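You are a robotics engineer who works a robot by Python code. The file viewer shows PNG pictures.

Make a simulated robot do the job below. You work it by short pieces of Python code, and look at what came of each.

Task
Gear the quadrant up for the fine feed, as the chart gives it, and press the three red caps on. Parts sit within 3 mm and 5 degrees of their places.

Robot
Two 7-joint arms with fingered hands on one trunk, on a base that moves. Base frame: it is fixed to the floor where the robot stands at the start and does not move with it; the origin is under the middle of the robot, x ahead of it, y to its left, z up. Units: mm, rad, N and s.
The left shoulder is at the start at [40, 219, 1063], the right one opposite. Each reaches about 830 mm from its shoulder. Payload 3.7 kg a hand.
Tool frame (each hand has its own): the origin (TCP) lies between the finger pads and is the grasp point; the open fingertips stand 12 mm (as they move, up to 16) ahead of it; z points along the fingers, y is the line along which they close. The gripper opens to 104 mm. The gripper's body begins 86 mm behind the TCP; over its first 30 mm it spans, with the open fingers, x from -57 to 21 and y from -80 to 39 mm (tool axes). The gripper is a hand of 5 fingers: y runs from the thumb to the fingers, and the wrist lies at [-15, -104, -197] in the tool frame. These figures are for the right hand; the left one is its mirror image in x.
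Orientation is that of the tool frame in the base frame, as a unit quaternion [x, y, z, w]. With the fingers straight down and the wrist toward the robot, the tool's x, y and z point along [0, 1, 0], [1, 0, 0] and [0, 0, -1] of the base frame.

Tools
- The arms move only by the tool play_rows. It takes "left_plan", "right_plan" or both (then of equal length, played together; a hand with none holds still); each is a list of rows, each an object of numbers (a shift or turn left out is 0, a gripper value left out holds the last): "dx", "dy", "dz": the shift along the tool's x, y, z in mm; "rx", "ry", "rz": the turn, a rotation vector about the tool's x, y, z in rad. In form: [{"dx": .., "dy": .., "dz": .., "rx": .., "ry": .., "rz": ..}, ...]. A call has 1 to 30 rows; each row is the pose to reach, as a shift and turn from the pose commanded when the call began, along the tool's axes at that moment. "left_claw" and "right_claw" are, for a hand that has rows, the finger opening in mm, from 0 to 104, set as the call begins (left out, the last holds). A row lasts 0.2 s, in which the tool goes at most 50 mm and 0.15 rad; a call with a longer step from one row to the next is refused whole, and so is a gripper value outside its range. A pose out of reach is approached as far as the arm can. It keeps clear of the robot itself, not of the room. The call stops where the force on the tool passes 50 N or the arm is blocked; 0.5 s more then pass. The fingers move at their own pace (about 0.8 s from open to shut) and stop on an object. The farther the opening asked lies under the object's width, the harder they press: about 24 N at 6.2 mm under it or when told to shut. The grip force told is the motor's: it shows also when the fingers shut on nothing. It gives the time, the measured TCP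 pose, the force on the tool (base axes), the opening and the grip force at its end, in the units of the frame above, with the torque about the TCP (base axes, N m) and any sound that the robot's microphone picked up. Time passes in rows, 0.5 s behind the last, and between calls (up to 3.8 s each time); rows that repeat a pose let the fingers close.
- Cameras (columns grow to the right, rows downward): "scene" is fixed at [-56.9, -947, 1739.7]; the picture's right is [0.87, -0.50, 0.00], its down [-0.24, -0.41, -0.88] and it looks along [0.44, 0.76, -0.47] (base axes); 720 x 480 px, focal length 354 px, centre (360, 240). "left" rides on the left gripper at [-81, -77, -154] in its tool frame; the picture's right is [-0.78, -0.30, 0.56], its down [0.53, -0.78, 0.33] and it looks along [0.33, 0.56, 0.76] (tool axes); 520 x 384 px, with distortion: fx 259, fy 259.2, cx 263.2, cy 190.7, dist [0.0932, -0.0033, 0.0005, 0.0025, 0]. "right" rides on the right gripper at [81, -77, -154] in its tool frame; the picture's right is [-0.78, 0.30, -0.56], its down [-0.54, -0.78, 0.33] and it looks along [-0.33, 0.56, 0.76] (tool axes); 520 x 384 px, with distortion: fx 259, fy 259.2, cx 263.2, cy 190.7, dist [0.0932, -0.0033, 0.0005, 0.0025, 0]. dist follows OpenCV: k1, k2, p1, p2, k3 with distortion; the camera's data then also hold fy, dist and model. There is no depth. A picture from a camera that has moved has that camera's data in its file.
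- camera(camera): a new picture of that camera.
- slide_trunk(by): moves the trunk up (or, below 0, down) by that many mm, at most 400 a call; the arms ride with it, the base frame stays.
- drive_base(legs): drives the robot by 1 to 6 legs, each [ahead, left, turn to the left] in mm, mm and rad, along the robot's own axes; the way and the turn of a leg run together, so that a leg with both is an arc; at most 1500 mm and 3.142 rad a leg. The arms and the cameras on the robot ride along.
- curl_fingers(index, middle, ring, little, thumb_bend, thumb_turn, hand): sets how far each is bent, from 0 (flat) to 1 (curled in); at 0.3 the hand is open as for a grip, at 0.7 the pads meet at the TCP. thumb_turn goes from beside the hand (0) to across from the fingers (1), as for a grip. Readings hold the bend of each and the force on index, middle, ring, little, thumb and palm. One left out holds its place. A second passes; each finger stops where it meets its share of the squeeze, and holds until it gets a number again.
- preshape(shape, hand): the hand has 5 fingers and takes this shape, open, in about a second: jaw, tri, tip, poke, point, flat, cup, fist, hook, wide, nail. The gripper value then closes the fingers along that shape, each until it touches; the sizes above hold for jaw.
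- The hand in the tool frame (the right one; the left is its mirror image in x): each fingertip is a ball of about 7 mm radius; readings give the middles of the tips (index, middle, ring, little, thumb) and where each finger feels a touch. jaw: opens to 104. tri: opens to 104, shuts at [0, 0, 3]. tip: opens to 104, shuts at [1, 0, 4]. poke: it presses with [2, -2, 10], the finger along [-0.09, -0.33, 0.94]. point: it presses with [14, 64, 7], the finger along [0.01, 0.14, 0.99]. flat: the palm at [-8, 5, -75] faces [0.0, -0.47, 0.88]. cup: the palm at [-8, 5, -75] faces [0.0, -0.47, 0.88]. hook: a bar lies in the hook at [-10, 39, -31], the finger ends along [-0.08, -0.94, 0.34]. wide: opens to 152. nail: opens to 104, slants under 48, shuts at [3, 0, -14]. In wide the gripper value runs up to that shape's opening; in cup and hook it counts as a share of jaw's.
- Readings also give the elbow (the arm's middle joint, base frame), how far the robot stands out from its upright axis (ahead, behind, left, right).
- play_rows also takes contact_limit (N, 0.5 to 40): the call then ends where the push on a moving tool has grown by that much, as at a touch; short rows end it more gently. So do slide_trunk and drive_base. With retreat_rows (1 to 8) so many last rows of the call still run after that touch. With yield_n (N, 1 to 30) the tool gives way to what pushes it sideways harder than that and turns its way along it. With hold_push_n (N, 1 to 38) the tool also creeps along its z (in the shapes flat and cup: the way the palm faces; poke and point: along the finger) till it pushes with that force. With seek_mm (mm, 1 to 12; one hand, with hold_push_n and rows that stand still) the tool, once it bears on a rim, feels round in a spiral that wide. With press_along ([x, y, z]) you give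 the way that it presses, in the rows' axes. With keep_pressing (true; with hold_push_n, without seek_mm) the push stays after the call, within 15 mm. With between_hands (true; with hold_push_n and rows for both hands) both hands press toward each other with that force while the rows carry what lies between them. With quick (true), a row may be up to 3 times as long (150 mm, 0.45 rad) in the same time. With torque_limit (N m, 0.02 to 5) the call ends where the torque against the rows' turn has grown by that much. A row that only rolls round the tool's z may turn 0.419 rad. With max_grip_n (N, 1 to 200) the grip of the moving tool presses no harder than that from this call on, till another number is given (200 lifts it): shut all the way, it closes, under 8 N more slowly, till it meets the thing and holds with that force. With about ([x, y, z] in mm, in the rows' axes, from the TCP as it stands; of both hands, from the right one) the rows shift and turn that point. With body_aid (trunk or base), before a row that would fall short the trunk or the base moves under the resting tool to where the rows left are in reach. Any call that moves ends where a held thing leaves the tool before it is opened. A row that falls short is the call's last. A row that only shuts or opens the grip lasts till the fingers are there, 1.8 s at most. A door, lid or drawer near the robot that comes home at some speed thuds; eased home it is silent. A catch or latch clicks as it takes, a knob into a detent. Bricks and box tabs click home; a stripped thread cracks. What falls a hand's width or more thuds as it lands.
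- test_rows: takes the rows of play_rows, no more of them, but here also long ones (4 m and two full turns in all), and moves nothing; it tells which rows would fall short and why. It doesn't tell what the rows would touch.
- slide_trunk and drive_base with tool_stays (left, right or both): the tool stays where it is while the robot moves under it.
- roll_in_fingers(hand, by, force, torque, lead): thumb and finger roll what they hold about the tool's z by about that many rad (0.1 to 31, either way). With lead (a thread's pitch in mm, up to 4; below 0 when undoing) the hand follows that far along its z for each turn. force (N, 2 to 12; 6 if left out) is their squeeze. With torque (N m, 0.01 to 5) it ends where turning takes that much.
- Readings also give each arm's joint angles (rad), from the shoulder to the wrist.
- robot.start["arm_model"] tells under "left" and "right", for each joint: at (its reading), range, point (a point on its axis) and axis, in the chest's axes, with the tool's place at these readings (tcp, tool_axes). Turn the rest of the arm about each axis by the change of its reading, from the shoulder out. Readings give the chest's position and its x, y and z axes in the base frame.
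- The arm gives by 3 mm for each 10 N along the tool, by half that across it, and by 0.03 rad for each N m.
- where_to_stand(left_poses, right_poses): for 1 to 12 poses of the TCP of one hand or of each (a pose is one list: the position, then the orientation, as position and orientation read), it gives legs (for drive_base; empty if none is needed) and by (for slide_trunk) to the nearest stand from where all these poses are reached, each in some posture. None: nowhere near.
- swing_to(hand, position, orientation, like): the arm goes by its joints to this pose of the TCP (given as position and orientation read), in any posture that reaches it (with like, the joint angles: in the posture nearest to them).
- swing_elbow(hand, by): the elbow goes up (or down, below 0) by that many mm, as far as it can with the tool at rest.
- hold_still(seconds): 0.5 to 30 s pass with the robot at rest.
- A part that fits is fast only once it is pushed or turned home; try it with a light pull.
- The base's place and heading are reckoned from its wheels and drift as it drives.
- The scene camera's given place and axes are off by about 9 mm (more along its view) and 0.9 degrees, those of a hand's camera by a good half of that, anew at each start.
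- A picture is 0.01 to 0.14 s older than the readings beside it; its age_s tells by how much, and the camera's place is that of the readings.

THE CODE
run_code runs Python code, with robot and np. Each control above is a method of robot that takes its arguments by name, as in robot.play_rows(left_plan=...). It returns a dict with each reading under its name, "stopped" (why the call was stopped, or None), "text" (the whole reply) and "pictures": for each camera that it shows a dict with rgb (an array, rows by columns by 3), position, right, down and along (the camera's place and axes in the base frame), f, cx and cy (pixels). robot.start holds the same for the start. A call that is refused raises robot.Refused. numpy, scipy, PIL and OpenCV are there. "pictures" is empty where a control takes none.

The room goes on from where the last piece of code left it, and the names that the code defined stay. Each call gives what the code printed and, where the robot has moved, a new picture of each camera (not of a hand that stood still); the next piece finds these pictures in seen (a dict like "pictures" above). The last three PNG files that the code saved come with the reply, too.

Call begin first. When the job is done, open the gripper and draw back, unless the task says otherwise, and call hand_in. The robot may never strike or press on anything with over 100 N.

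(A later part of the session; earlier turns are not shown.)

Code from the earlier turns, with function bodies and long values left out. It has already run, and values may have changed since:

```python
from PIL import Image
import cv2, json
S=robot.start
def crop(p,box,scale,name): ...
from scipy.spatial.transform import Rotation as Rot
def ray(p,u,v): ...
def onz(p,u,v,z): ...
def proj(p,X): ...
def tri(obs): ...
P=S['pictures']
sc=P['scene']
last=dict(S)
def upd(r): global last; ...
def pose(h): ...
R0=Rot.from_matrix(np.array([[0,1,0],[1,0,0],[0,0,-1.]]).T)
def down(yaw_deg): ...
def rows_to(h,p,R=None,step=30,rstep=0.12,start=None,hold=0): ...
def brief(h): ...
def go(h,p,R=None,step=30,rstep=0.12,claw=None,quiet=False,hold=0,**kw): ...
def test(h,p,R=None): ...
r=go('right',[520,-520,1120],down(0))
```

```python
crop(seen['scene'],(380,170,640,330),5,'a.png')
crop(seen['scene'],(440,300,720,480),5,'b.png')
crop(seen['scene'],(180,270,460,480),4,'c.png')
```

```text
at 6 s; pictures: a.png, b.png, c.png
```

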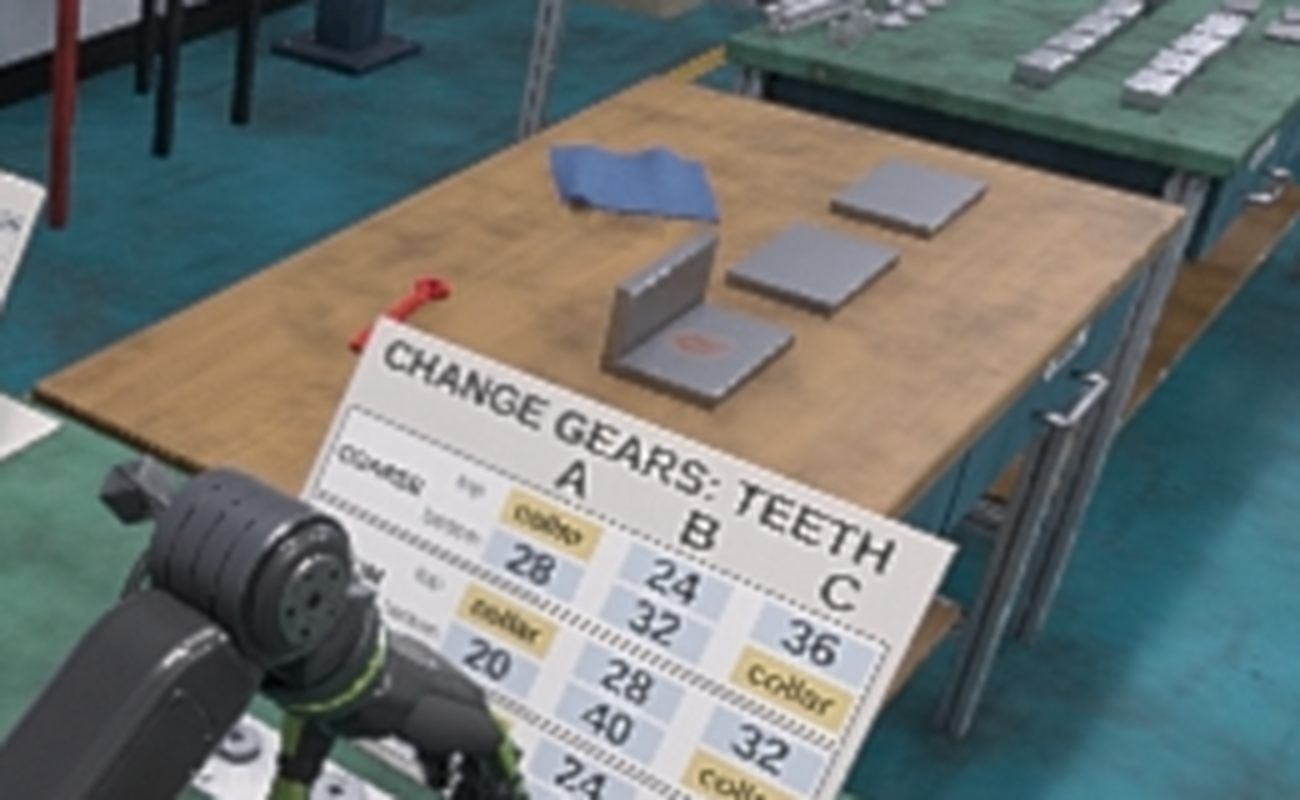

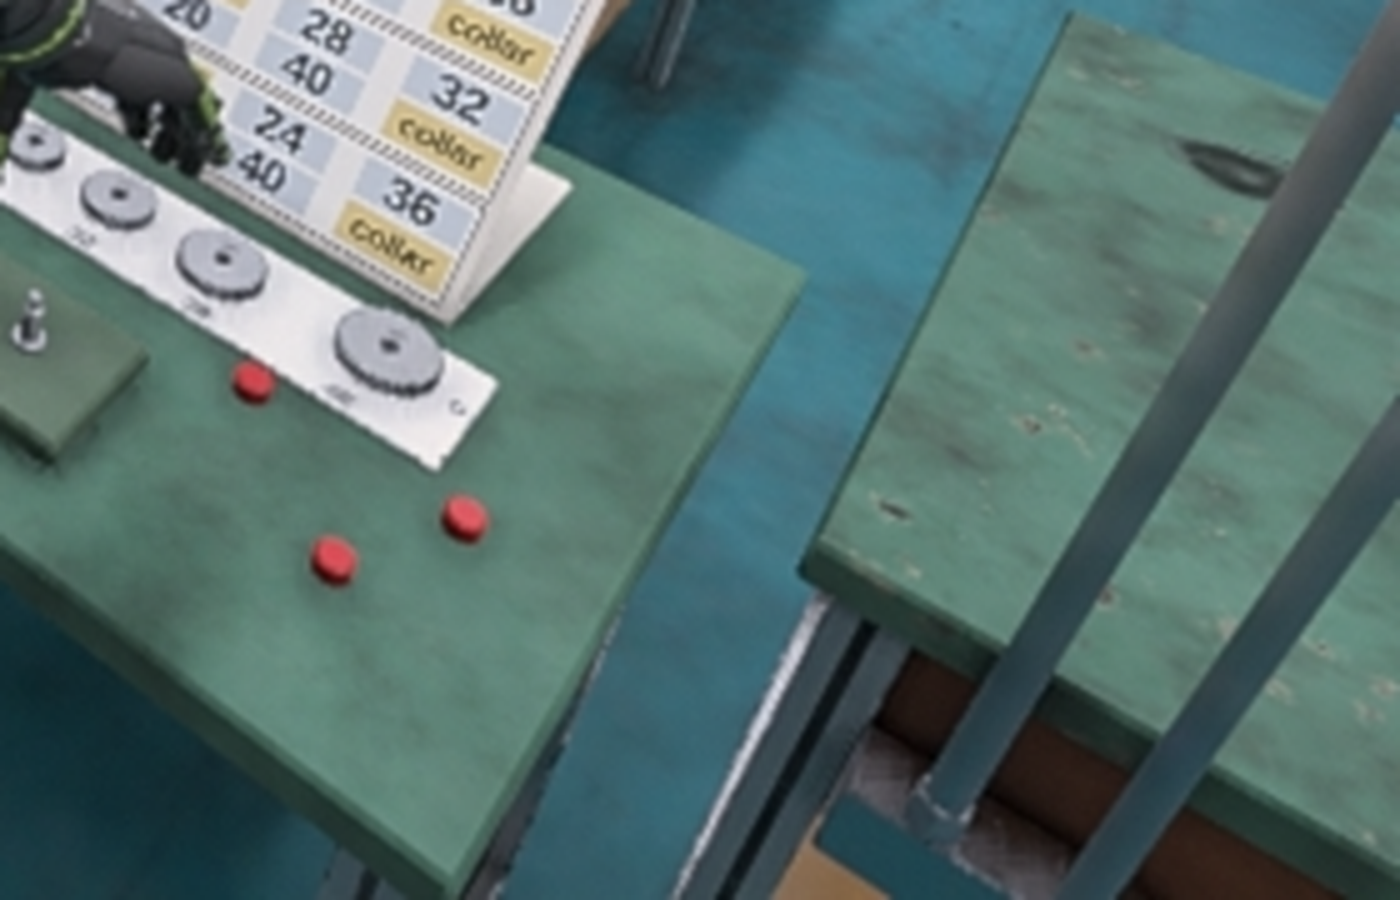

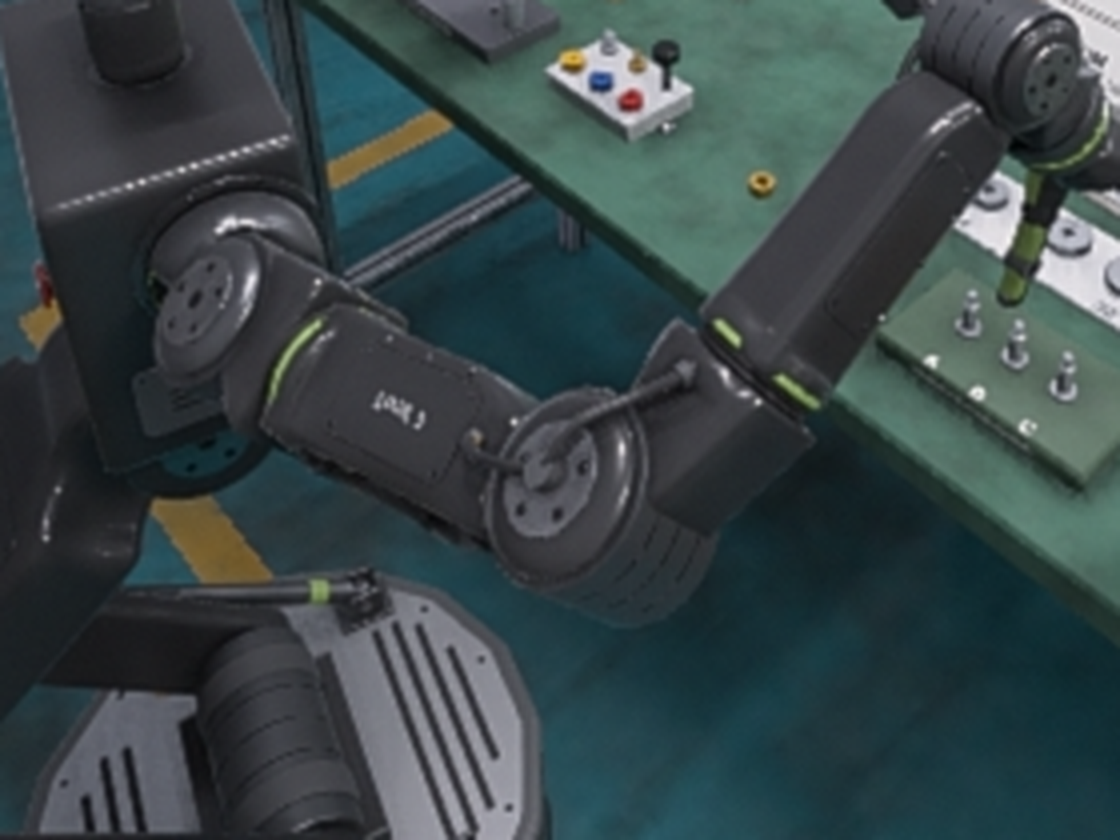

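```python
from scipy.optimize import least_squares
AM=S['arm_model']
def fk(h,q,all=False):
    m=AM[h]; R=np.eye(3); t=np.zeros(3); pts=[]
    for i in range(7):
        a=np.array(m['axis'][i]);a=a/np.linalg.norm(a);p=np.array(m['point'][i])
        pts.append(R@p+t)
        Ri=Rot.from_rotvec(a*(q[i]-m['at'][i])).as_matrix()
        t=R@(p-Ri@p)+t; R=R@Ri
    T=R@np.array(m['tcp'])+t; A=R@np.array(m['tool_axes']).T
    return (T,A,pts) if all else (T,A)
def chest():
    return np.array(last['chest position']),np.array(last['chest axes']).T
T,A=fk('right',last['right_joint angles']); c,C=chest(); print(c+C@T,C@A,last['right_position'])
def ik(h,p,R,q0,w=0.0,qref=None):
    rg=np.array(AM[h]['range']); Rm=R.as_matrix()
    def f(q):
        T,A=fk(h,q)
        e=[(T-p),300*Rot.from_matrix(A@Rm.T).as_rotvec()]
        if w: e.append(w*(q-(qref if qref is not None else rg.mean(1)))/(rg[:,1]-rg[:,0]))
        return np.concatenate(e)
    s=least_squares(f,np.clip(q0,rg[:,0]+1e-3,rg[:,1]-1e-3),bounds=(rg[:,0],rg[:,1]),max_nfev=60)
    return s.x,np.linalg.norm(f(s.x)[:6])
rng=np.random.default_rng(0)
rg=np.array(AM['right']['range'])
import time
t0=time.time()
for yaw in [-60,0,60,120]:
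    print('yaw',yaw)
    for k in range(8):
        q,e=ik('right',np.array([480,-200,-200.]),down(yaw),rng.uniform(rg[:,0],rg[:,1]),w=2)
        if e<1: print(q.round(2),'elbow',fk('right',q,True)[2][3].round(0))
print(time.time()-t0)
```

```text
[ 489.59517977 -471.04633161 1125.02173867] [[ 0.00129336  0.99999154  0.00409446]
 [ 0.99999891 -0.00128706 -0.00202659]
 [-0.00202117  0.00409741 -0.99999207]] [492.2, -472.7, 1123.9]
yaw -60
[ 0.62 -0.38 -0.04  1.9   2.11  2.01 -2.6 ] elbow [ 227. -101. -227.]
[ 1.74  0.62 -1.79  1.9  -1.96  1.84 -0.87] elbow [ 305. -386.   42.]
[ 1.74  0.62 -1.79  1.9  -1.96  1.84 -0.87] elbow [ 305. -386.   43.]
yaw 0
[ 1.44  0.98 -1.43  2.11 -2.2   1.36 -1.97] elbow [ 231. -470.  -20.]
[ 0.78  0.68 -0.58  2.11  0.66 -1.77  0.78] elbow [ 229. -410. -166.]
[ 1.    0.86 -0.89  2.11  0.81 -1.6   0.97] elbow [ 230. -448. -105.]
[ 1.23  0.95 -1.17  2.11  0.89 -1.47  1.08] elbow [ 231. -464.  -58.]
yaw 60
[ 0.99  0.92 -0.79  1.8   1.5  -1.31 -0.34] elbow [ 217. -461.  -99.]
[ 0.8   0.75 -0.47  1.8   1.35 -1.54 -0.37] elbow [ 223. -427. -151.]
[ 1.7   1.05 -1.76  1.8  -1.29  0.87  2.75] elbow [ 214. -482.   21.]
[ 2.26 -0.3   2.57  1.8   1.55  1.19  0.85] elbow [ 285. -133.  183.]
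[-1.01  2.22  0.79  1.8   2.2  -0.62 -0.58] elbow [ 219. -461.   98.]
yaw 120
[ 1.46  0.74 -1.4   1.3  -1.03  1.62  1.63] elbow [ 285. -417.  -22.]
[ 2.08 -0.22  2.57  1.3   1.01  1.61  0.41] elbow [ 320. -158.  137.]
[-1.12  2.57  0.7   1.3  -0.32  1.29  1.23] elbow [ 291. -379.  108.]
[ 1.34  0.72 -1.19  1.3  -1.15  1.7   1.68] elbow [ 285. -412.  -48.]
[-1.12  2.57  0.7   1.3  -0.32  1.29  1.23] elbow [ 291. -379.  108.]
[ 1.46  0.74 -1.4   1.3  -1.03  1.62  1.63] elbow [ 285. -417.  -22.]
3.3848652839660645
at 6 s; pictures: none, as the robot has not moved
```

```python
qA=np.array([1.0,0.86,-0.89,2.11,0.81,-1.6,0.97])
def scan(p,q0=qA,h='right'):
    q,e=ik(h,np.array(p,float),down(20),q0,w=3)
    out=[]
    for sg in (-1,1):
        qq=q.copy(); y=20
        while abs(y)<200:
            q2,e=ik(h,np.array(p,float),down(y+sg*10),qq,w=3)
            if e>1.5 or np.abs(q2-qq).max()>0.8: break
            qq=q2;y+=sg*10
        out.append((y,qq.round(1).tolist()))
    return out
for z in (-200,-300):
  for p in [(400,-200),(400,-100),(400,-350),(560,-200),(560,-400),(560,30),(430,130)]:
    print(z,p,scan([*p,z]))
```

```text
-200 (400, -200) [(-110, [2.2, 0.3, -2.5, 1.8, 2.1, -1.5, 3.0]), (200, [1.6, 0.6, -1.7, 1.6, 2.0, -2.0, -2.4])]
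-200 (400, -100) [(-120, [2.3, -0.1, -2.6, 1.6, 2.5, -1.4, 3.0]), (200, [1.6, 0.3, -1.6, 1.4, 2.1, -2.0, -2.3])]
-200 (400, -350) [(-130, [2.2, 0.7, -2.5, 1.8, 1.9, -1.7, 3.0]), (200, [1.8, 0.9, -2.0, 1.6, 1.9, -2.0, -2.8])]
-200 (560, -200) [(-140, [1.7, 0.0, -2.2, 0.5, 2.0, -2.0, 2.8]), (140, [1.6, 0.2, -1.8, 0.2, 2.2, -2.0, -2.3])]
-200 (560, -400) [(-140, [1.6, 0.4, -1.9, 0.5, 1.5, -2.0, 2.5]), (90, [1.4, 0.5, -0.1, 0.3, 0.9, -2.0, -1.8])]
-200 (560, 30) [(-80, [1.5, -0.4, -1.4, 0.5, 0.9, -2.0, 2.2]), (120, [1.4, -0.2, -0.3, 0.3, 0.9, -1.8, -1.6])]
-200 (430, 130) [(-60, [1.6, -0.4, -1.7, 1.1, 1.3, -2.0, 2.5]), (170, [1.5, -0.4, -1.3, 0.4, 1.9, -2.0, -2.0])]
-300 (400, -200) [(-90, [1.4, 0.6, -1.8, 1.9, 1.2, -2.0, 2.9]), (200, [1.3, 0.6, -1.5, 1.5, 1.7, -2.0, -2.5])]
-300 (400, -100) [(-80, [1.4, 0.3, -1.8, 1.8, 1.3, -2.0, 2.9]), (200, [1.3, 0.3, -1.5, 1.4, 1.7, -2.0, -2.3])]
-300 (400, -350) [(-120, [1.4, 0.9, -1.6, 1.8, 1.3, -2.0, 3.0]), (200, [1.3, 0.9, -1.6, 1.5, 1.6, -2.0, -2.8])]
-300 (560, -200) [(-140, [1.3, -0.3, 0.8, 0.3, -1.3, -2.0, 2.4]), (130, [1.3, 0.1, -0.1, 0.2, 0.6, -1.9, -2.3])]
-300 (560, -400) [(-140, [1.3, 0.2, -0.2, 0.3, -0.3, -2.0, 2.2]), (80, [1.1, 0.6, -0.2, 0.5, 1.1, -1.7, -1.7])]
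-300 (560, 30) [(-70, [1.1, -0.4, -0.8, 0.7, -0.1, -1.9, 1.9]), (110, [1.2, -0.1, -0.6, 0.5, 1.1, -1.6, -1.5])]
-300 (430, 130) [(-20, [0.7, -0.3, -1.0, 1.5, -0.2, -2.0, 1.3]), (160, [1.2, -0.4, -0.8, 0.5, 1.2, -1.9, -1.9])]
at 6 s; pictures: none, as the robot has not moved
```

```python
def ok(h,p,R=None):
    rows=rows_to(h,p,R,45,0.14)
    t=robot.test_rows(**{h+'_plan':rows})['text']
    good='every row is in reach' in t
    if not good: print(t)
    return good
if ok('left',[380,480,1230],down(20)): go('left',[380,480,1230],down(20))
```

```text
left pos [ 377.6  480.2 1230.5] yaw 20.2 z [ 0.002 -0.001 -1.   ] F [-0.2, -0.2, 0.1] T [-0.01, 0.01, -0.02] gap 103.8 grip 0.0 stopped: None
at 9 s; pictures: scene, left
```

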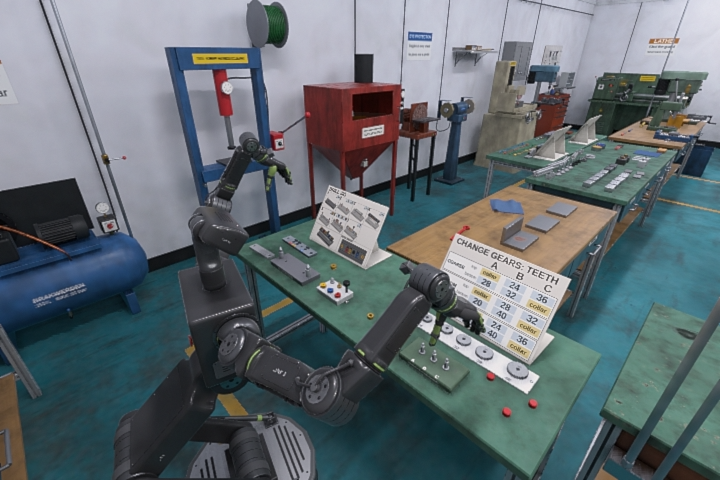

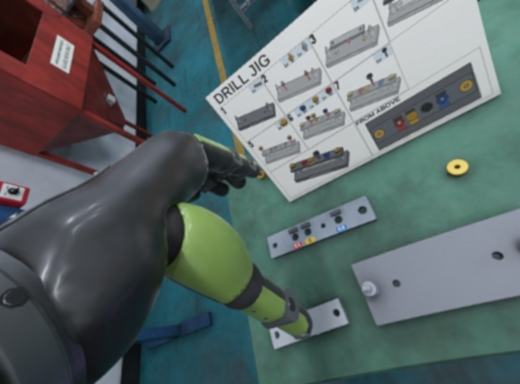

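```python
p1=seen['left']
crop(p1,(220,130,320,220),8,'a.png')
print(onz(p1,262,176,850))
if ok('left',[400,640,1230],down(30)): go('left',[400,640,1230],down(30))
```

```text
[664.03848994 734.77771669 850.        ]
left pos [ 399.5  638.4 1229.7] yaw 29.8 z [ 0.002 -0.004 -1.   ] F [-0.2, 0.1, 0.2] T [0.02, 0.01, -0.01] gap 103.8 grip 0.0 stopped: None
at 11 s; pictures: scene, left, a.png
```

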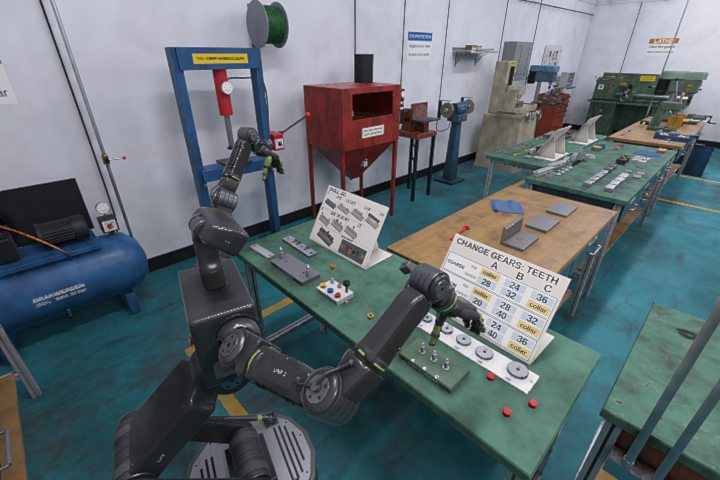

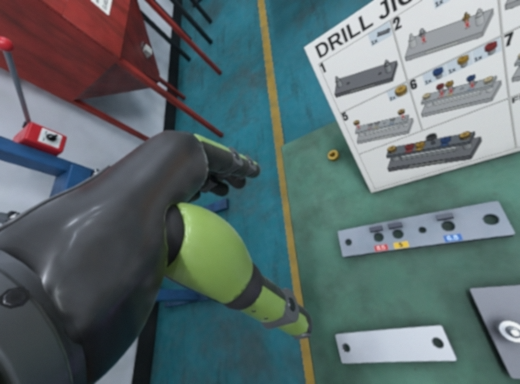

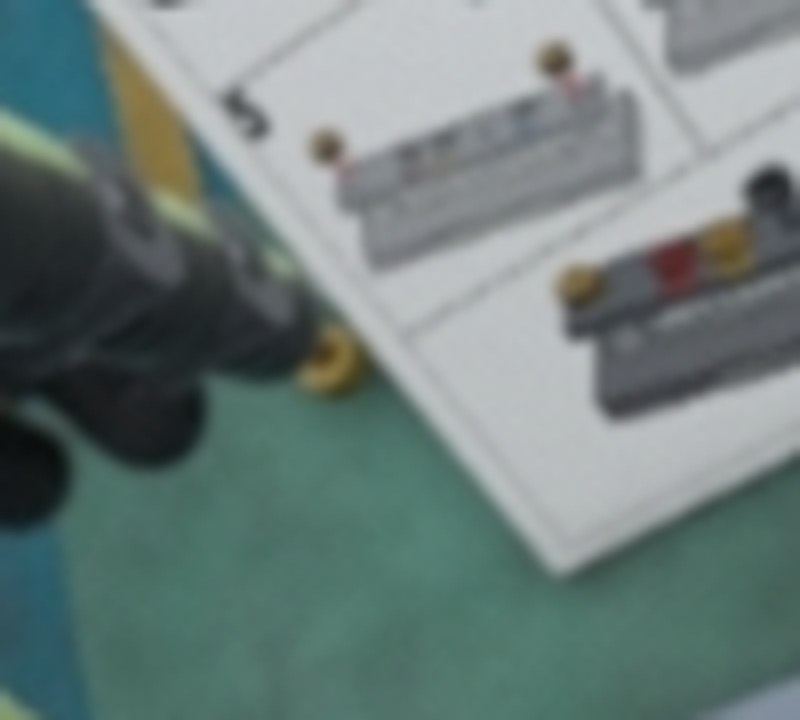

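```python
p2=seen['left']
crop(p2,(270,20,420,220),6,'a.png')
print('collar2',tri([(p1,261,174.5),(p2,333.5,154)]),onz(p2,333.5,154,850))
print('chart BL',tri([(p1,290,202),(p2,372,192),(seen['scene'],309,238)]))
print('chart TL',tri([(p1,205,98),(p2,304,47),(seen['scene'],329.5,185)]))
TH=np.radians(14.6); N=np.array([np.cos(TH),np.sin(TH),0]); Tt=np.array([-np.sin(TH),np.cos(TH),0])
def nt(X): return np.array([X@N,X@Tt,X[2]]).round(1)
for u,v in [(283,147),(335,123),(313,384),(333.5,154),(372,192)]:
    X=onz(p2,u,v,843);print(X.round(0),nt(X))
```

```text
collar2 (array([667.8, 733.3, 857.4]), [2.4, 2.4]) [674.63328454 736.04386094 850.        ]
chart BL (array([562.7, 651.5, 853.1]), [3.8, 8.3, 11.9])
chart TL (array([ 705.3,  687.4, 1117.4]), [1.4, 4.6, 6.1])
[726. 884. 843.] [925.8 672.3 843. ]
[765. 740. 843.] [926.3 523.1 843. ]
[215. 761. 843.] [400.3 682.5 843. ]
[679. 739. 843.] [842.9 543.8 843. ]
[575. 653. 843.] [721.3 487.4 843. ]
at 11 s; pictures: a.png
```

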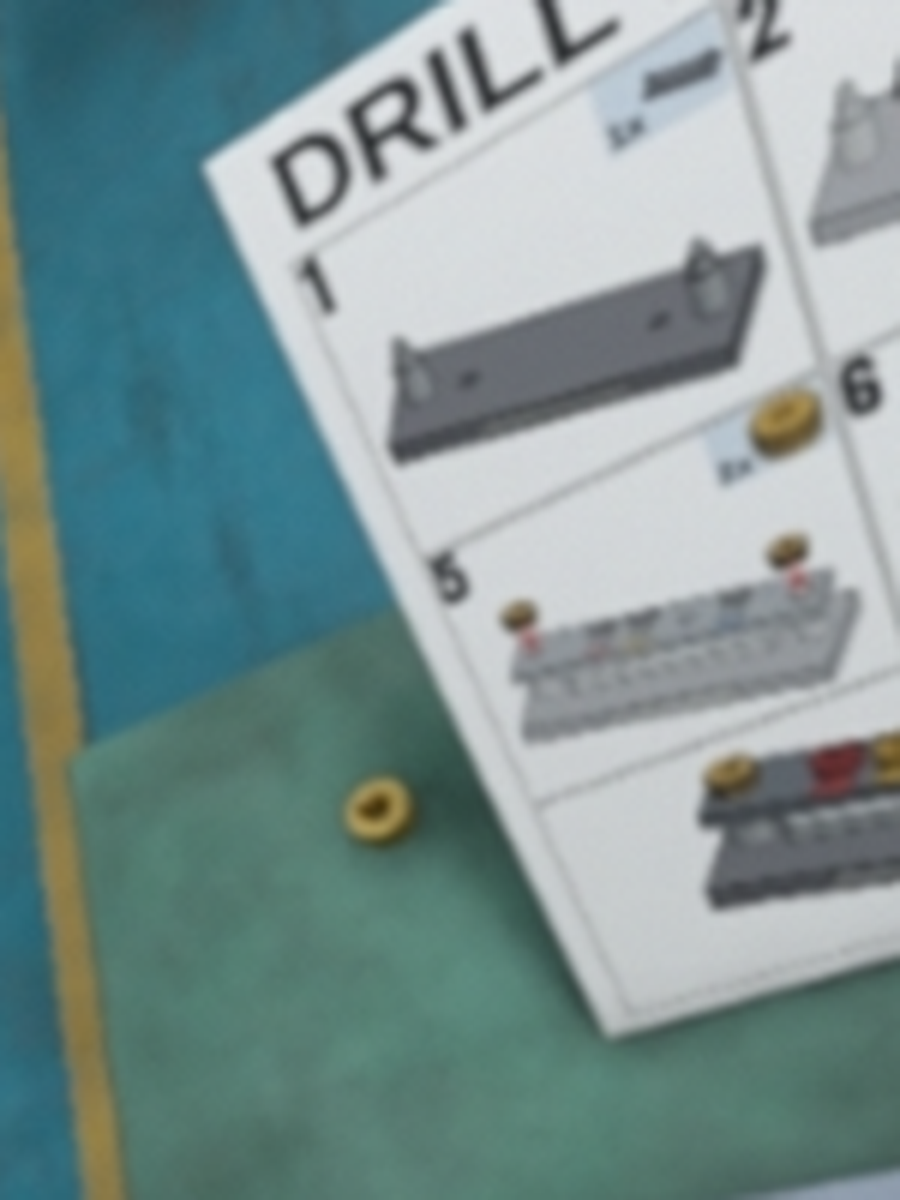

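```python
for u,v in [(315,465),(290,418),(190,465),(310,440)]:
    print([onz(sc,u,v,z).round(0) for z in (200,300)])
c,C=chest()
tgt=np.array([380,-300,1130.])
q,e=ik('right',tgt-c,down(30),qA,w=3);print(q.round(2),e,fk('right',q,True)[2][3]+c)
r=upd(robot.swing_to(hand='right',position=tgt.tolist(),orientation=down(30).as_quat().tolist(),like=q.tolist()))
print(r['text'])
```

```text
[array([215., -99., 200.]), array([ 197., -154.,  300.])]
[array([199., 161., 200.]), array([183.,  89., 300.])]
[array([-241.,  165.,  200.]), array([-229.,   93.,  300.])]
[array([239.,  13., 200.]), array([220., -50., 300.])]
[ 1.6   1.1  -0.58  1.86  1.73 -1.91  0.29] 0.0058500427765847685 [ 194.33686112 -494.3709364  1084.66171649]
clock: 18.3
left_position: [399.3, 638.8, 1229.5]
left_orientation: [0.501, 0.865, -0.001, 0.002]
left_ft_force: [-0.4, -0.1, 0.2]
left_wrist_torque: [0.01, 0.0, 0.01]
left_finger_gap: 103.8
left_grasp_force: 0.1
left_shape: jaw
left_bend: [0.3, 0.3, 0.3, 0.3, 0.3, 0.97]
left_finger forces: [0.1, 0.0, 0.0, 0.0, 0.0, 0.0]
left_fingertips: [[-6.8, 58.1, 3.9], [10.9, 59.2, 4.2], [27.5, 60.3, -0.1], [42.6, 57.6, -18.6], [0.0, -59.4, 2.5]]
left_joint angles: [2.529, 1.03, -1.592, 0.681, 1.164, -1.791, -0.021]
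left_elbow: [143.5, 481.2, 1210.4]
right_position: [379.2, -300.7, 1129.8]
right_orientation: [0.501, 0.865, 0.0, 0.001]
right_ft_force: [-0.1, 0.0, -0.7]
right_wrist_torque: [0.03, -0.02, -0.02]
right_finger_gap: 103.8
right_grasp_force: 0.0
right_shape: jaw
right_bend: [0.3, 0.3, 0.3, 0.3, 0.3, 0.97]
right_finger forces: [0.0, 0.1, 0.0, 0.0, 0.0, 0.1]
right_fingertips: [[6.4, 58.3, 2.7], [-12.0, 59.2, 4.6], [-27.8, 58.6, -0.1], [-43.2, 56.5, -18.4], [0.1, -58.5, 2.0]]
right_joint angles: [1.733, 1.161, -0.766, 1.861, 1.782, -1.826, 0.281]
right_elbow: [176.3, -502.0, 1097.9]
trunk travel left (down, up): [-300.0, 171.0]
robot x, y, heading: [-0.5, 1.6, -0.002]
stands out: [465.0, 399.0, 715.0, 579.0]
chest position: [1.4, 0.9, 1062.0]
chest axes: [[1.0, 0.0, -0.0006], [0.0, 1.0, -0.0006], [0.0006, 0.0006, 1.0]]
at 18 s; pictures: scene, right
```

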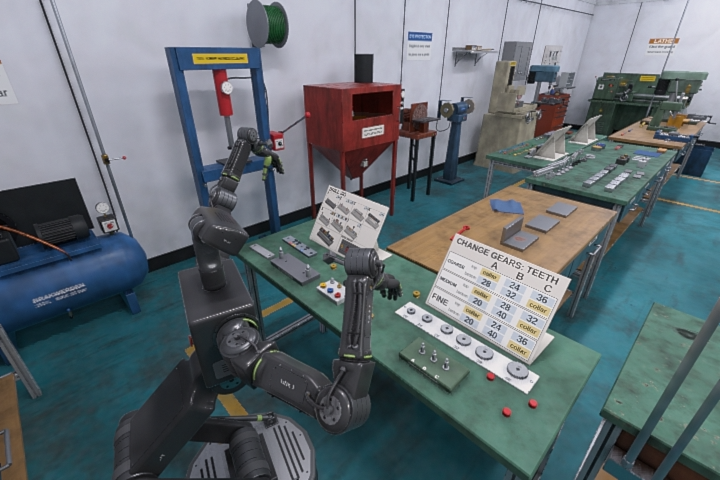

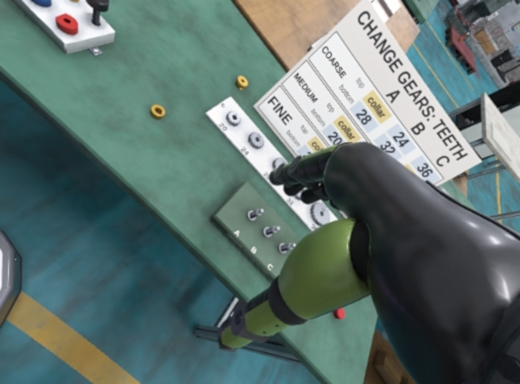

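```python
if ok('left',[400,330,1200],down(-10)): go('left',[400,330,1200],down(-10))
r=upd(robot.drive_base(legs=[[0,0,float(TH)],[0,330,0],[140,0,0]]))
print(r['text'])
```

```text
left pos [ 401.1  329.7 1198.4] yaw -9.8 z [-0.004  0.005 -1.   ] F [-0.4, 0.6, -0.3] T [0.0, 0.01, 0.0] gap 103.8 grip 0.1 stopped: None
clock: 25.6
left_position: [361.4, 775.8, 1199.2]
left_orientation: [0.681, 0.732, -0.002, -0.002]
left_ft_force: [0.5, 0.3, -0.6]
left_wrist_torque: [-0.01, -0.01, 0.02]
left_finger_gap: 103.8
left_grasp_force: 0.0
left_shape: jaw
left_bend: [0.3, 0.3, 0.3, 0.3, 0.3, 0.97]
left_finger forces: [0.0, 0.1, 0.0, 0.0, 0.1, 0.0]
left_fingertips: [[-6.8, 58.1, 3.9], [10.9, 59.2, 4.2], [27.5, 60.3, -0.1], [42.6, 57.6, -18.6], [0.0, -59.4, 2.5]]
left_joint angles: [2.361, 1.093, -1.408, 1.623, 1.752, -1.812, 0.429]
left_elbow: [80.7, 873.2, 1180.7]
right_position: [499.2, 159.2, 1129.9]
right_orientation: [0.389, 0.921, 0.0, -0.001]
right_ft_force: [1.2, 0.4, -0.1]
right_wrist_torque: [0.01, 0.0, 0.0]
right_finger_gap: 103.8
right_grasp_force: 0.0
right_shape: jaw
right_bend: [0.3, 0.3, 0.3, 0.3, 0.3, 0.97]
right_finger forces: [0.0, 0.0, 0.0, 0.0, 0.0, 0.0]
right_fingertips: [[6.4, 58.3, 2.7], [-12.0, 59.2, 4.6], [-27.8, 58.6, -0.1], [-43.2, 56.5, -18.4], [0.1, -58.5, 2.0]]
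right_joint angles: [1.735, 1.157, -0.768, 1.857, 1.78, -1.827, 0.281]
right_elbow: [349.5, -90.8, 1101.3]
trunk travel left (down, up): [-299.0, 173.0]
robot x, y, heading: [57.3, 353.4, 0.251]
stands out: [481.0, 399.0, 559.0, 579.0]
chest position: [55.9, 356.1, 1060.4]
chest axes: [[0.969, 0.2469, -0.0018], [-0.2469, 0.969, 0.0], [0.0017, 0.0004, 1.0]]
at 26 s; pictures: scene, right, left
```

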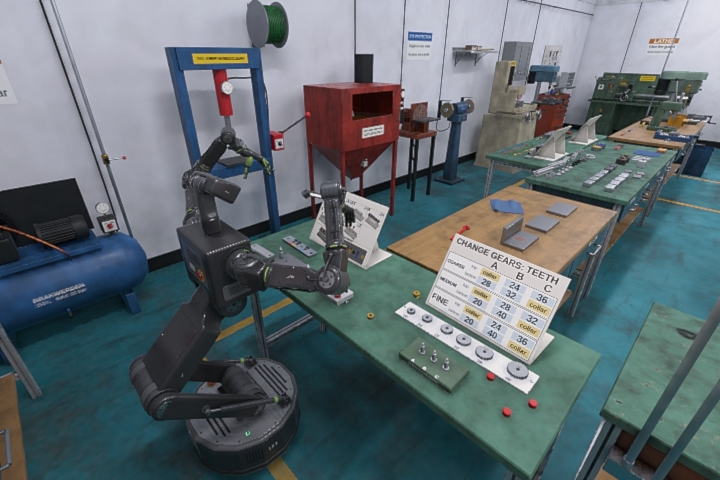

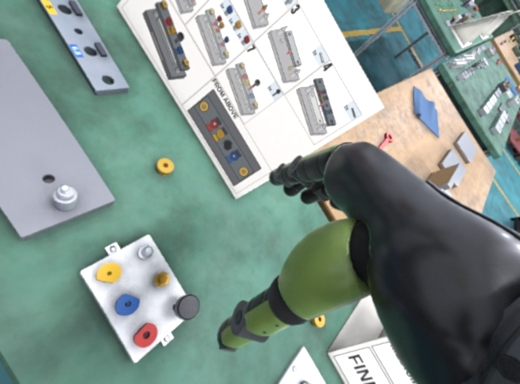

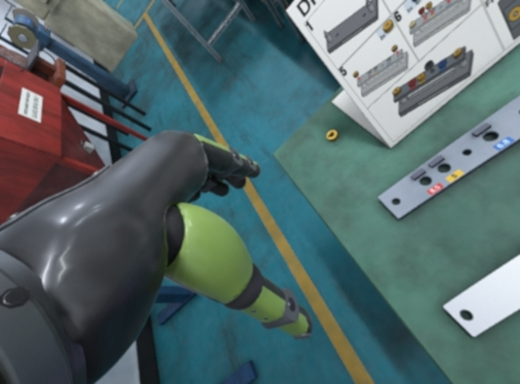

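```python
LV=[]  # left views
def snap(h,r=None):
    r=upd(robot.camera(camera=h)); p=r['pictures'][h]; p=dict(p); p['tcp']=pose(h); return p
LV.append(snap('left'))
print(r.keys())
for sh in ['tip','nail','tri']:
    r=upd(robot.preshape(shape=sh,hand='left'))
    print(sh,last['left_finger_gap'],last['left_fingertips'],last['left_bend'])
    for g in (64,45,28):
        r=upd(robot.play_rows(left_plan=[{}]*4,left_claw=g))
        print(g,last['left_finger_gap'],last['left_fingertips'],last['left_bend'])
```

```text
dict_keys(['stopped', 'text', 'clock', 'left_position', 'left_orientation', 'left_ft_force', 'left_wrist_torque', 'left_finger_gap', 'left_grasp_force', 'left_shape', 'left_bend', 'left_finger forces', 'left_fingertips', 'left_joint angles', 'left_elbow', 'right_position', 'right_orientation', 'right_ft_force', 'right_wrist_torque', 'right_finger_gap', 'right_grasp_force', 'right_shape', 'right_bend', 'right_finger forces', 'right_fingertips', 'right_joint angles', 'right_elbow', 'trunk travel left (down, up)', 'robot x, y, heading', 'stands out', 'chest position', 'chest axes', 'pictures'])
tip 97.8 [[-0.4, 57.7, 1.9], [9.0, -3.0, -45.9], [24.6, -7.1, -48.9], [37.2, -8.4, -55.7], [0.0, -59.4, 2.5]] [0.31, 0.92, 0.92, 0.93, 0.3, 0.97]
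64 63.3 [[-0.4, 38.7, 3.7], [8.1, -4.4, -47.0], [25.1, -7.4, -55.0], [36.2, -8.0, -60.3], [-0.3, -39.9, 3.5]] [0.45, 0.93, 0.95, 0.96, 0.46, 0.99]
45 44.9 [[0.2, 29.3, 3.5], [8.1, -4.4, -47.0], [25.1, -7.4, -55.0], [36.8, -7.8, -62.2], [-0.2, -30.3, 3.4]] [0.53, 0.93, 0.95, 0.96, 0.52, 1.0]
28 27.4 [[0.2, 20.9, 4.2], [8.1, -4.4, -47.0], [25.1, -7.4, -55.0], [36.8, -7.8, -62.2], [-0.3, -21.9, 3.1]] [0.59, 0.93, 0.95, 0.96, 0.6, 1.0]
nail 89.9 [[-0.3, 57.9, 1.7], [8.1, -4.4, -47.0], [25.1, -7.4, -55.0], [36.8, -7.8, -62.2], [-1.1, -57.5, 2.2]] [0.32, 0.93, 0.95, 0.96, 0.35, 0.98]
64 64.5 [[0.0, 38.7, -2.2], [8.1, -4.4, -47.0], [25.1, -7.4, -55.0], [36.2, -8.0, -61.4], [0.5, -39.8, -3.3]] [0.47, 0.93, 0.95, 0.96, 0.39, 1.0]
45 45.6 [[-1.3, 30.1, -14.0], [8.1, -4.4, -47.0], [25.2, -7.9, -56.7], [37.9, -7.8, -62.9], [-1.9, -31.4, -15.0]] [0.61, 0.93, 0.95, 0.96, 0.4, 1.0]
28 28.5 [[-2.2, 20.9, -13.9], [9.3, -3.8, -48.3], [25.2, -7.9, -56.7], [36.4, -8.1, -61.8], [-1.6, -21.7, -14.6]] [0.71, 0.93, 0.95, 0.96, 0.5, 1.0]
tri 91.8 [[-7.6, 55.9, 3.3], [8.5, 51.9, 4.8], [25.2, -7.9, -56.7], [36.4, -8.1, -61.8], [-0.3, -57.7, 1.3]] [0.33, 0.36, 0.95, 0.96, 0.35, 0.98]
64 64.4 [[-7.3, 39.3, 4.5], [8.6, 38.5, 4.3], [25.3, -6.9, -55.4], [36.4, -8.1, -61.8], [0.2, -39.1, 3.0]] [0.45, 0.45, 0.95, 0.96, 0.46, 0.99]
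45 44.1 [[-7.8, 28.7, 4.3], [8.6, 30.2, 3.8], [25.3, -6.9, -55.4], [36.0, -7.9, -60.7], [-0.3, -29.7, 3.0]] [0.53, 0.53, 0.95, 0.96, 0.53, 1.0]
28 28.0 [[-7.5, 20.7, 3.8], [8.5, 21.2, 4.2], [25.3, -6.9, -55.4], [36.8, -8.1, -61.0], [-0.3, -21.6, 3.2]] [0.6, 0.59, 0.95, 0.96, 0.59, 1.0]
at 45 s; pictures: scene, left
```

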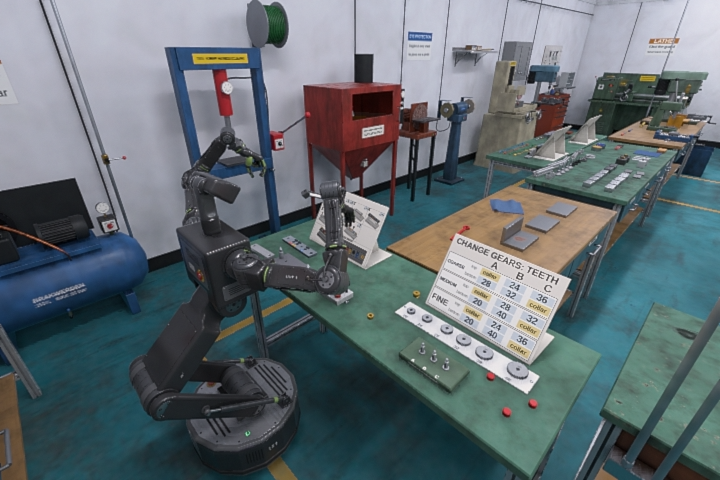

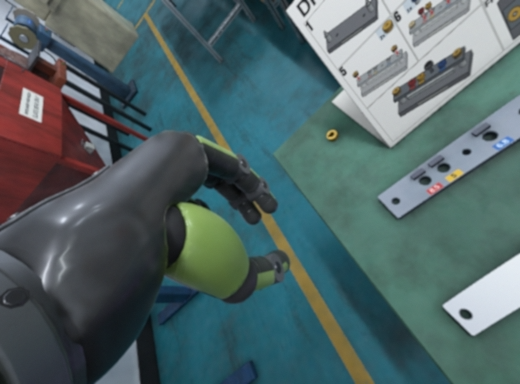

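```python
def W(n,t,z): return n*N+t*Tt+np.array([0,0,z])
def dn(y): return down(y+np.degrees(TH))
upd(robot.play_rows(left_plan=[{}]*2,left_claw=50))
for v in [(700,640,1080,0),(740,640,1000,-50),(790,660,960,25),(790,610,960,-25)]:
    if ok('left',W(*v[:3]),dn(v[3])):
        go('left',W(*v[:3]),dn(v[3])); LV.append(snap('left')); print(nt(np.array(last['left_elbow'])),last['left_joint angles'])
def sheet(ps,name,cols=2,scale=1):
    ims=[p['rgb'] if isinstance(p,dict) else p for p in ps]
    h,w=ims[0].shape[:2]; rows=(len(ims)+cols-1)//cols
    out=np.zeros((h*rows,w*cols,3),np.uint8)
    for i,im in enumerate(ims): out[(i//cols)*h:(i//cols+1)*h,(i%cols)*w:(i%cols+1)*w]=im
    Image.fromarray(out).resize((int(w*cols*scale),int(h*rows*scale)),Image.LANCZOS).save(name)
sheet(LV[1:],'a.png',2,1.3)
```

```text
left pos [ 517.1  795.7 1078.2] yaw 14.5 z [-0.008  0.003 -1.   ] F [0.1, 0.1, 0.9] T [0.03, 0.03, -0.01] gap 48.5 grip 0.0 stopped: None
[ 366.2  792.9 1154.6] [2.047, 0.934, -1.56, 1.487, 1.48, -1.443, 0.56]
left pos [ 554.4  806.  1000.8] yaw -35.6 z [ 0.008  0.002 -1.   ] F [1.2, 0.5, 0.6] T [0.02, 0.01, -0.01] gap 48.5 grip 0.0 stopped: None
[ 405.   771.1 1107.1] [1.77, 0.84, -1.422, 1.051, 1.923, -1.363, -0.634]
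left pos [599.2 838.  960. ] yaw 39.7 z [ 0.  0. -1.] F [-0.5, -0.4, -1.0] T [0.0, 0.0, -0.04] gap 48.5 grip 0.0 stopped: None
[ 420.5  748.5 1127.8] [1.845, 0.747, -1.717, 1.241, 1.22, -1.293, 0.979]
left pos [611.8 789.8 960.2] yaw -10.4 z [ 0.004 -0.002 -1.   ] F [-0.5, 0.0, 0.1] T [0.01, 0.02, -0.03] gap 48.5 grip 0.0 stopped: None
[ 421.3  755.3 1103.6] [1.747, 0.766, -1.552, 1.127, 1.669, -1.103, -0.07]
at 54 s; pictures: scene, left, a.png
```

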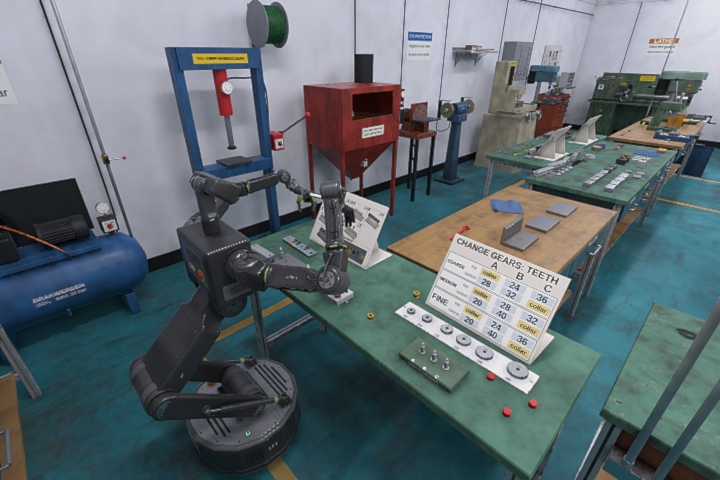

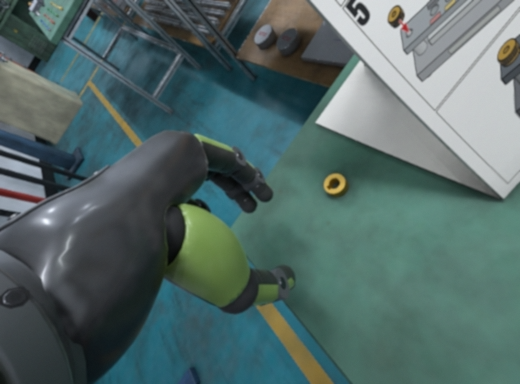

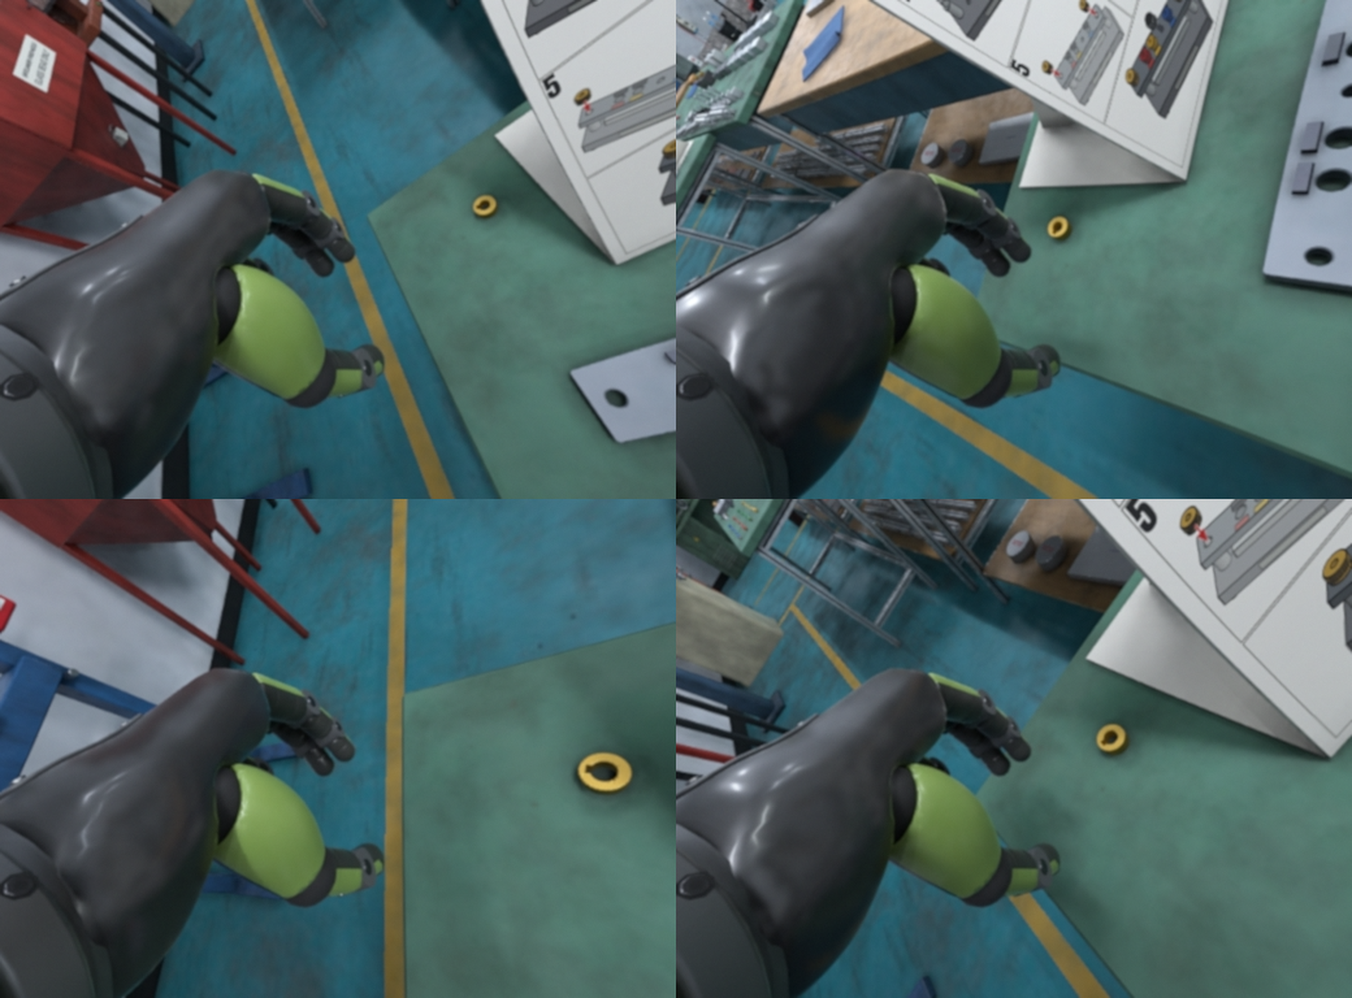

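```python
def camR(p): return np.array([p['right'],p['down'],p['along']]).T
for p in LV:
    t,R=p['tcp']; print(R.inv().apply(p['position']-t).round(1),(R.inv().as_matrix()@camR(p)).T.round(3).tolist())
def corr(p,x):
    q=dict(p); Rc=camR(p); q['position']=p['position']+Rc@x[:3]
    Rn=Rc@Rot.from_rotvec(x[3:6]).as_matrix(); q['right'],q['down'],q['along']=Rn.T
    return q
sift=cv2.SIFT_create(contrastThreshold=0.02)
def feats(p):
    g=cv2.cvtColor(p['rgb'],cv2.COLOR_RGB2GRAY); g=cv2.resize(g,None,fx=2,fy=2,interpolation=cv2.INTER_CUBIC)
    k,d=sift.detectAndCompute(g,None)
    return (np.array([a.pt for a in k])-0.25-0.5)/2+0.0,d
def rays(p,uv):
    K=np.array([[p['f'],0,p['cx']],[0,p['fy'],p['cy']],[0,0,1.]])
    xy=cv2.undistortPoints(np.array(uv,float).reshape(-1,1,2),K,np.array(p['dist']))[:,0]
    d=np.c_[xy,np.ones(len(xy))]; return d/np.linalg.norm(d,axis=1)[:,None]
def matches(V):
    F=[feats(p) for p in V]; bf=cv2.BFMatcher(); M=[]
    for i in range(len(V)):
        for j in range(i+1,len(V)):
            m=[a for a,b in bf.knnMatch(F[i][1],F[j][1],k=2) if a.distance<0.72*b.distance]
            if not m: continue
            a=F[i][0][[x.queryIdx for x in m]]; b=F[j][0][[x.trainIdx for x in m]]
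            keep=np.linalg.norm(a-b,axis=1)>4
            if keep.sum(): M.append((i,j,rays(V[i],a[keep]),rays(V[j],b[keep])))
    return M
def epi(V,M,x,dp=None):
    Q=[corr(p,x) for p in V]
    if dp is not None: Q=[corr(p,d) for p,d in zip(Q,dp)]
    out=[]
    for i,j,a,b in M:
        da=a@camR(Q[i]).T; db=b@camR(Q[j]).T; t=Q[j]['position']-Q[i]['position']; t=t/np.linalg.norm(t)
        na=np.cross(t,da); nb=np.cross(t,db)
        out.append(259*np.sum(na*db,1)/np.sqrt(np.sum(na*na,1)+np.sum(nb*nb,1)+1e-9))
    return out
def calib(V,M,extra=None):
    e=epi(V,M,np.zeros(6)); M=[(i,j,a[abs(r)<8],b[abs(r)<8]) for (i,j,a,b),r in zip(M,e)]
    n=len(V); sp=np.array([.5,.5,.5,.002,.002,.002])
    def f(z):
        dp=z[6:].reshape(n,6)*sp; x=z[:6]*np.array([4,4,4,.008,.008,.008])
        r=np.concatenate(epi(V,M,x,dp))/0.4
        r=np.sign(r)*np.sqrt(2*np.log1p(r*r/2))
        return np.r_[r,z]
    s=least_squares(f,np.zeros(6+6*n)); z=s.x; sc_=np.array([4,4,4,.008,.008,.008])
    cov=np.linalg.inv(s.jac.T@s.jac)
    x=z[:6]*sc_; r=np.concatenate(epi(V,M,x,z[6:].reshape(n,6)*sp))
    print('n',len(r),'med',np.median(abs(r)),'x',x.round(4),'sd',(np.sqrt(np.diag(cov))[:6]*sc_).round(4))
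    return x,z[6:].reshape(n,6)*sp
M=matches(LV); print([(i,j,len(a)) for i,j,a,b in M])
XL,dp=calib(LV,M); print(dp.round(4))
```

```text
[ -80.9  -75.2 -152.5] [[-0.775, -0.297, 0.558], [0.536, -0.776, 0.332], [0.334, 0.557, 0.761]]
[ -80.5  -76.4 -153.6] [[-0.778, -0.296, 0.554], [0.533, -0.778, 0.333], [0.332, 0.555, 0.763]]
[ -78.3  -76.6 -153.5] [[-0.778, -0.295, 0.555], [0.533, -0.778, 0.334], [0.333, 0.555, 0.762]]
[ -81.2  -74.9 -153.5] [[-0.775, -0.296, 0.558], [0.535, -0.778, 0.331], [0.336, 0.555, 0.761]]
[ -80.8  -77.8 -152.8] [[-0.776, -0.294, 0.558], [0.534, -0.777, 0.332], [0.336, 0.556, 0.76]]
[(0, 1, 112), (0, 2, 61), (0, 3, 23), (0, 4, 68), (1, 2, 29), (1, 3, 25), (1, 4, 59), (2, 3, 25), (2, 4, 43), (3, 4, 3)]
n 278 med 0.2466418385563615 x [-0.7739  1.7487 -0.0581 -0.0116 -0.0039 -0.0025] sd [2.5331e+00 1.5686e+00 3.1186e+00 2.6000e-03 2.6000e-03 4.0000e-03]
[[-1.884e-01  5.610e-02 -3.300e-03 -1.000e-03 -2.000e-04 -1.300e-03]
 [ 1.684e-01  1.977e-01  8.570e-02 -5.000e-04 -8.000e-04  1.000e-03]
 [ 2.429e-01  6.940e-02  6.640e-02  4.000e-04 -1.000e-04 -8.000e-04]
 [ 4.970e-02 -3.780e-02 -1.234e-01  1.500e-03  7.000e-04  3.000e-04]
 [-2.847e-01 -2.582e-01 -2.590e-02 -1.100e-03  2.000e-04  6.000e-04]]
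at 54 s; pictures: none, as the robot has not moved
```

```python
def topview(p,c,z=None,half=25,res=0.1):
    # rectified view of the plane z; picture up = +N (away), right = -Tt
    z=c[2] if z is None else z
    a=np.arange(-half,half,res)+res/2
    U,V=np.meshgrid(a,a)
    X=np.array([c[0],c[1],z])+(-V.ravel())[:,None]*N+(-U.ravel())[:,None]*Tt
    uv=proj(p,X).astype(np.float32)
    im=cv2.remap(p['rgb'],uv[:,0].reshape(U.shape),uv[:,1].reshape(U.shape),cv2.INTER_CUBIC)
    return im
def grid(im,half,res,step=5):
    im=im.copy(); n=im.shape[0]; c=n//2
    for k in range(-int(half//step),int(half//step)+1):
        x=int(round(c+k*step/res))
        if 0<=x<n:
            L=14 if k==0 else 6
            im[:L,x]=255;im[-L:,x]=255;im[x,:L]=255;im[x,-L:]=255
    cv2.drawMarker(im,(c,c),(255,0,0),cv2.MARKER_CROSS,14,1)
    return im
LC=[corr(p,XL) for p in LV]
X,e=tri([(LC[0],332,134),(LC[1],484.5/1.3-.5,205/1.3-.5),(LC[2],(1058-676)/1.3-.5,226.5/1.3-.5),(LC[3],604/1.3-.5,(772-499)/1.3-.5),(LC[4],335,183.5)])
print(X,nt(X),e)
sheet([grid(topview(p,X),25,.1) for p in LC],'a.png',3)
for o in ([(1,497/1.3,135/1.3),(2,(1021-676)/1.3,187/1.3),(4,317,123)],[(1,617/1.3,264/1.3),(2,(1187-676)/1.3,181/1.3),(4,503,198)],[(1,368/1.3,215/1.3),(3,405/1.3,(694-499)/1.3),(0,274,152)]):
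    Y,e=tri([(LC[i],u,v) for i,u,v in o]); print(nt(Y),e)
col2=X
```

```text
[662.4 733.9 858.9] [826.  543.2 858.9] [0.9, 0.9, 0.4, 1.2, 1.1]
[908.5 486.2 841.9] [0.4, 0.3, 0.4]
[712.1 487.1 846.7] [0.8, 0.7, 0.5]
[913.9 671.4 855.5] [2.1, 1.9, 2.1]
at 54 s; pictures: a.png
```

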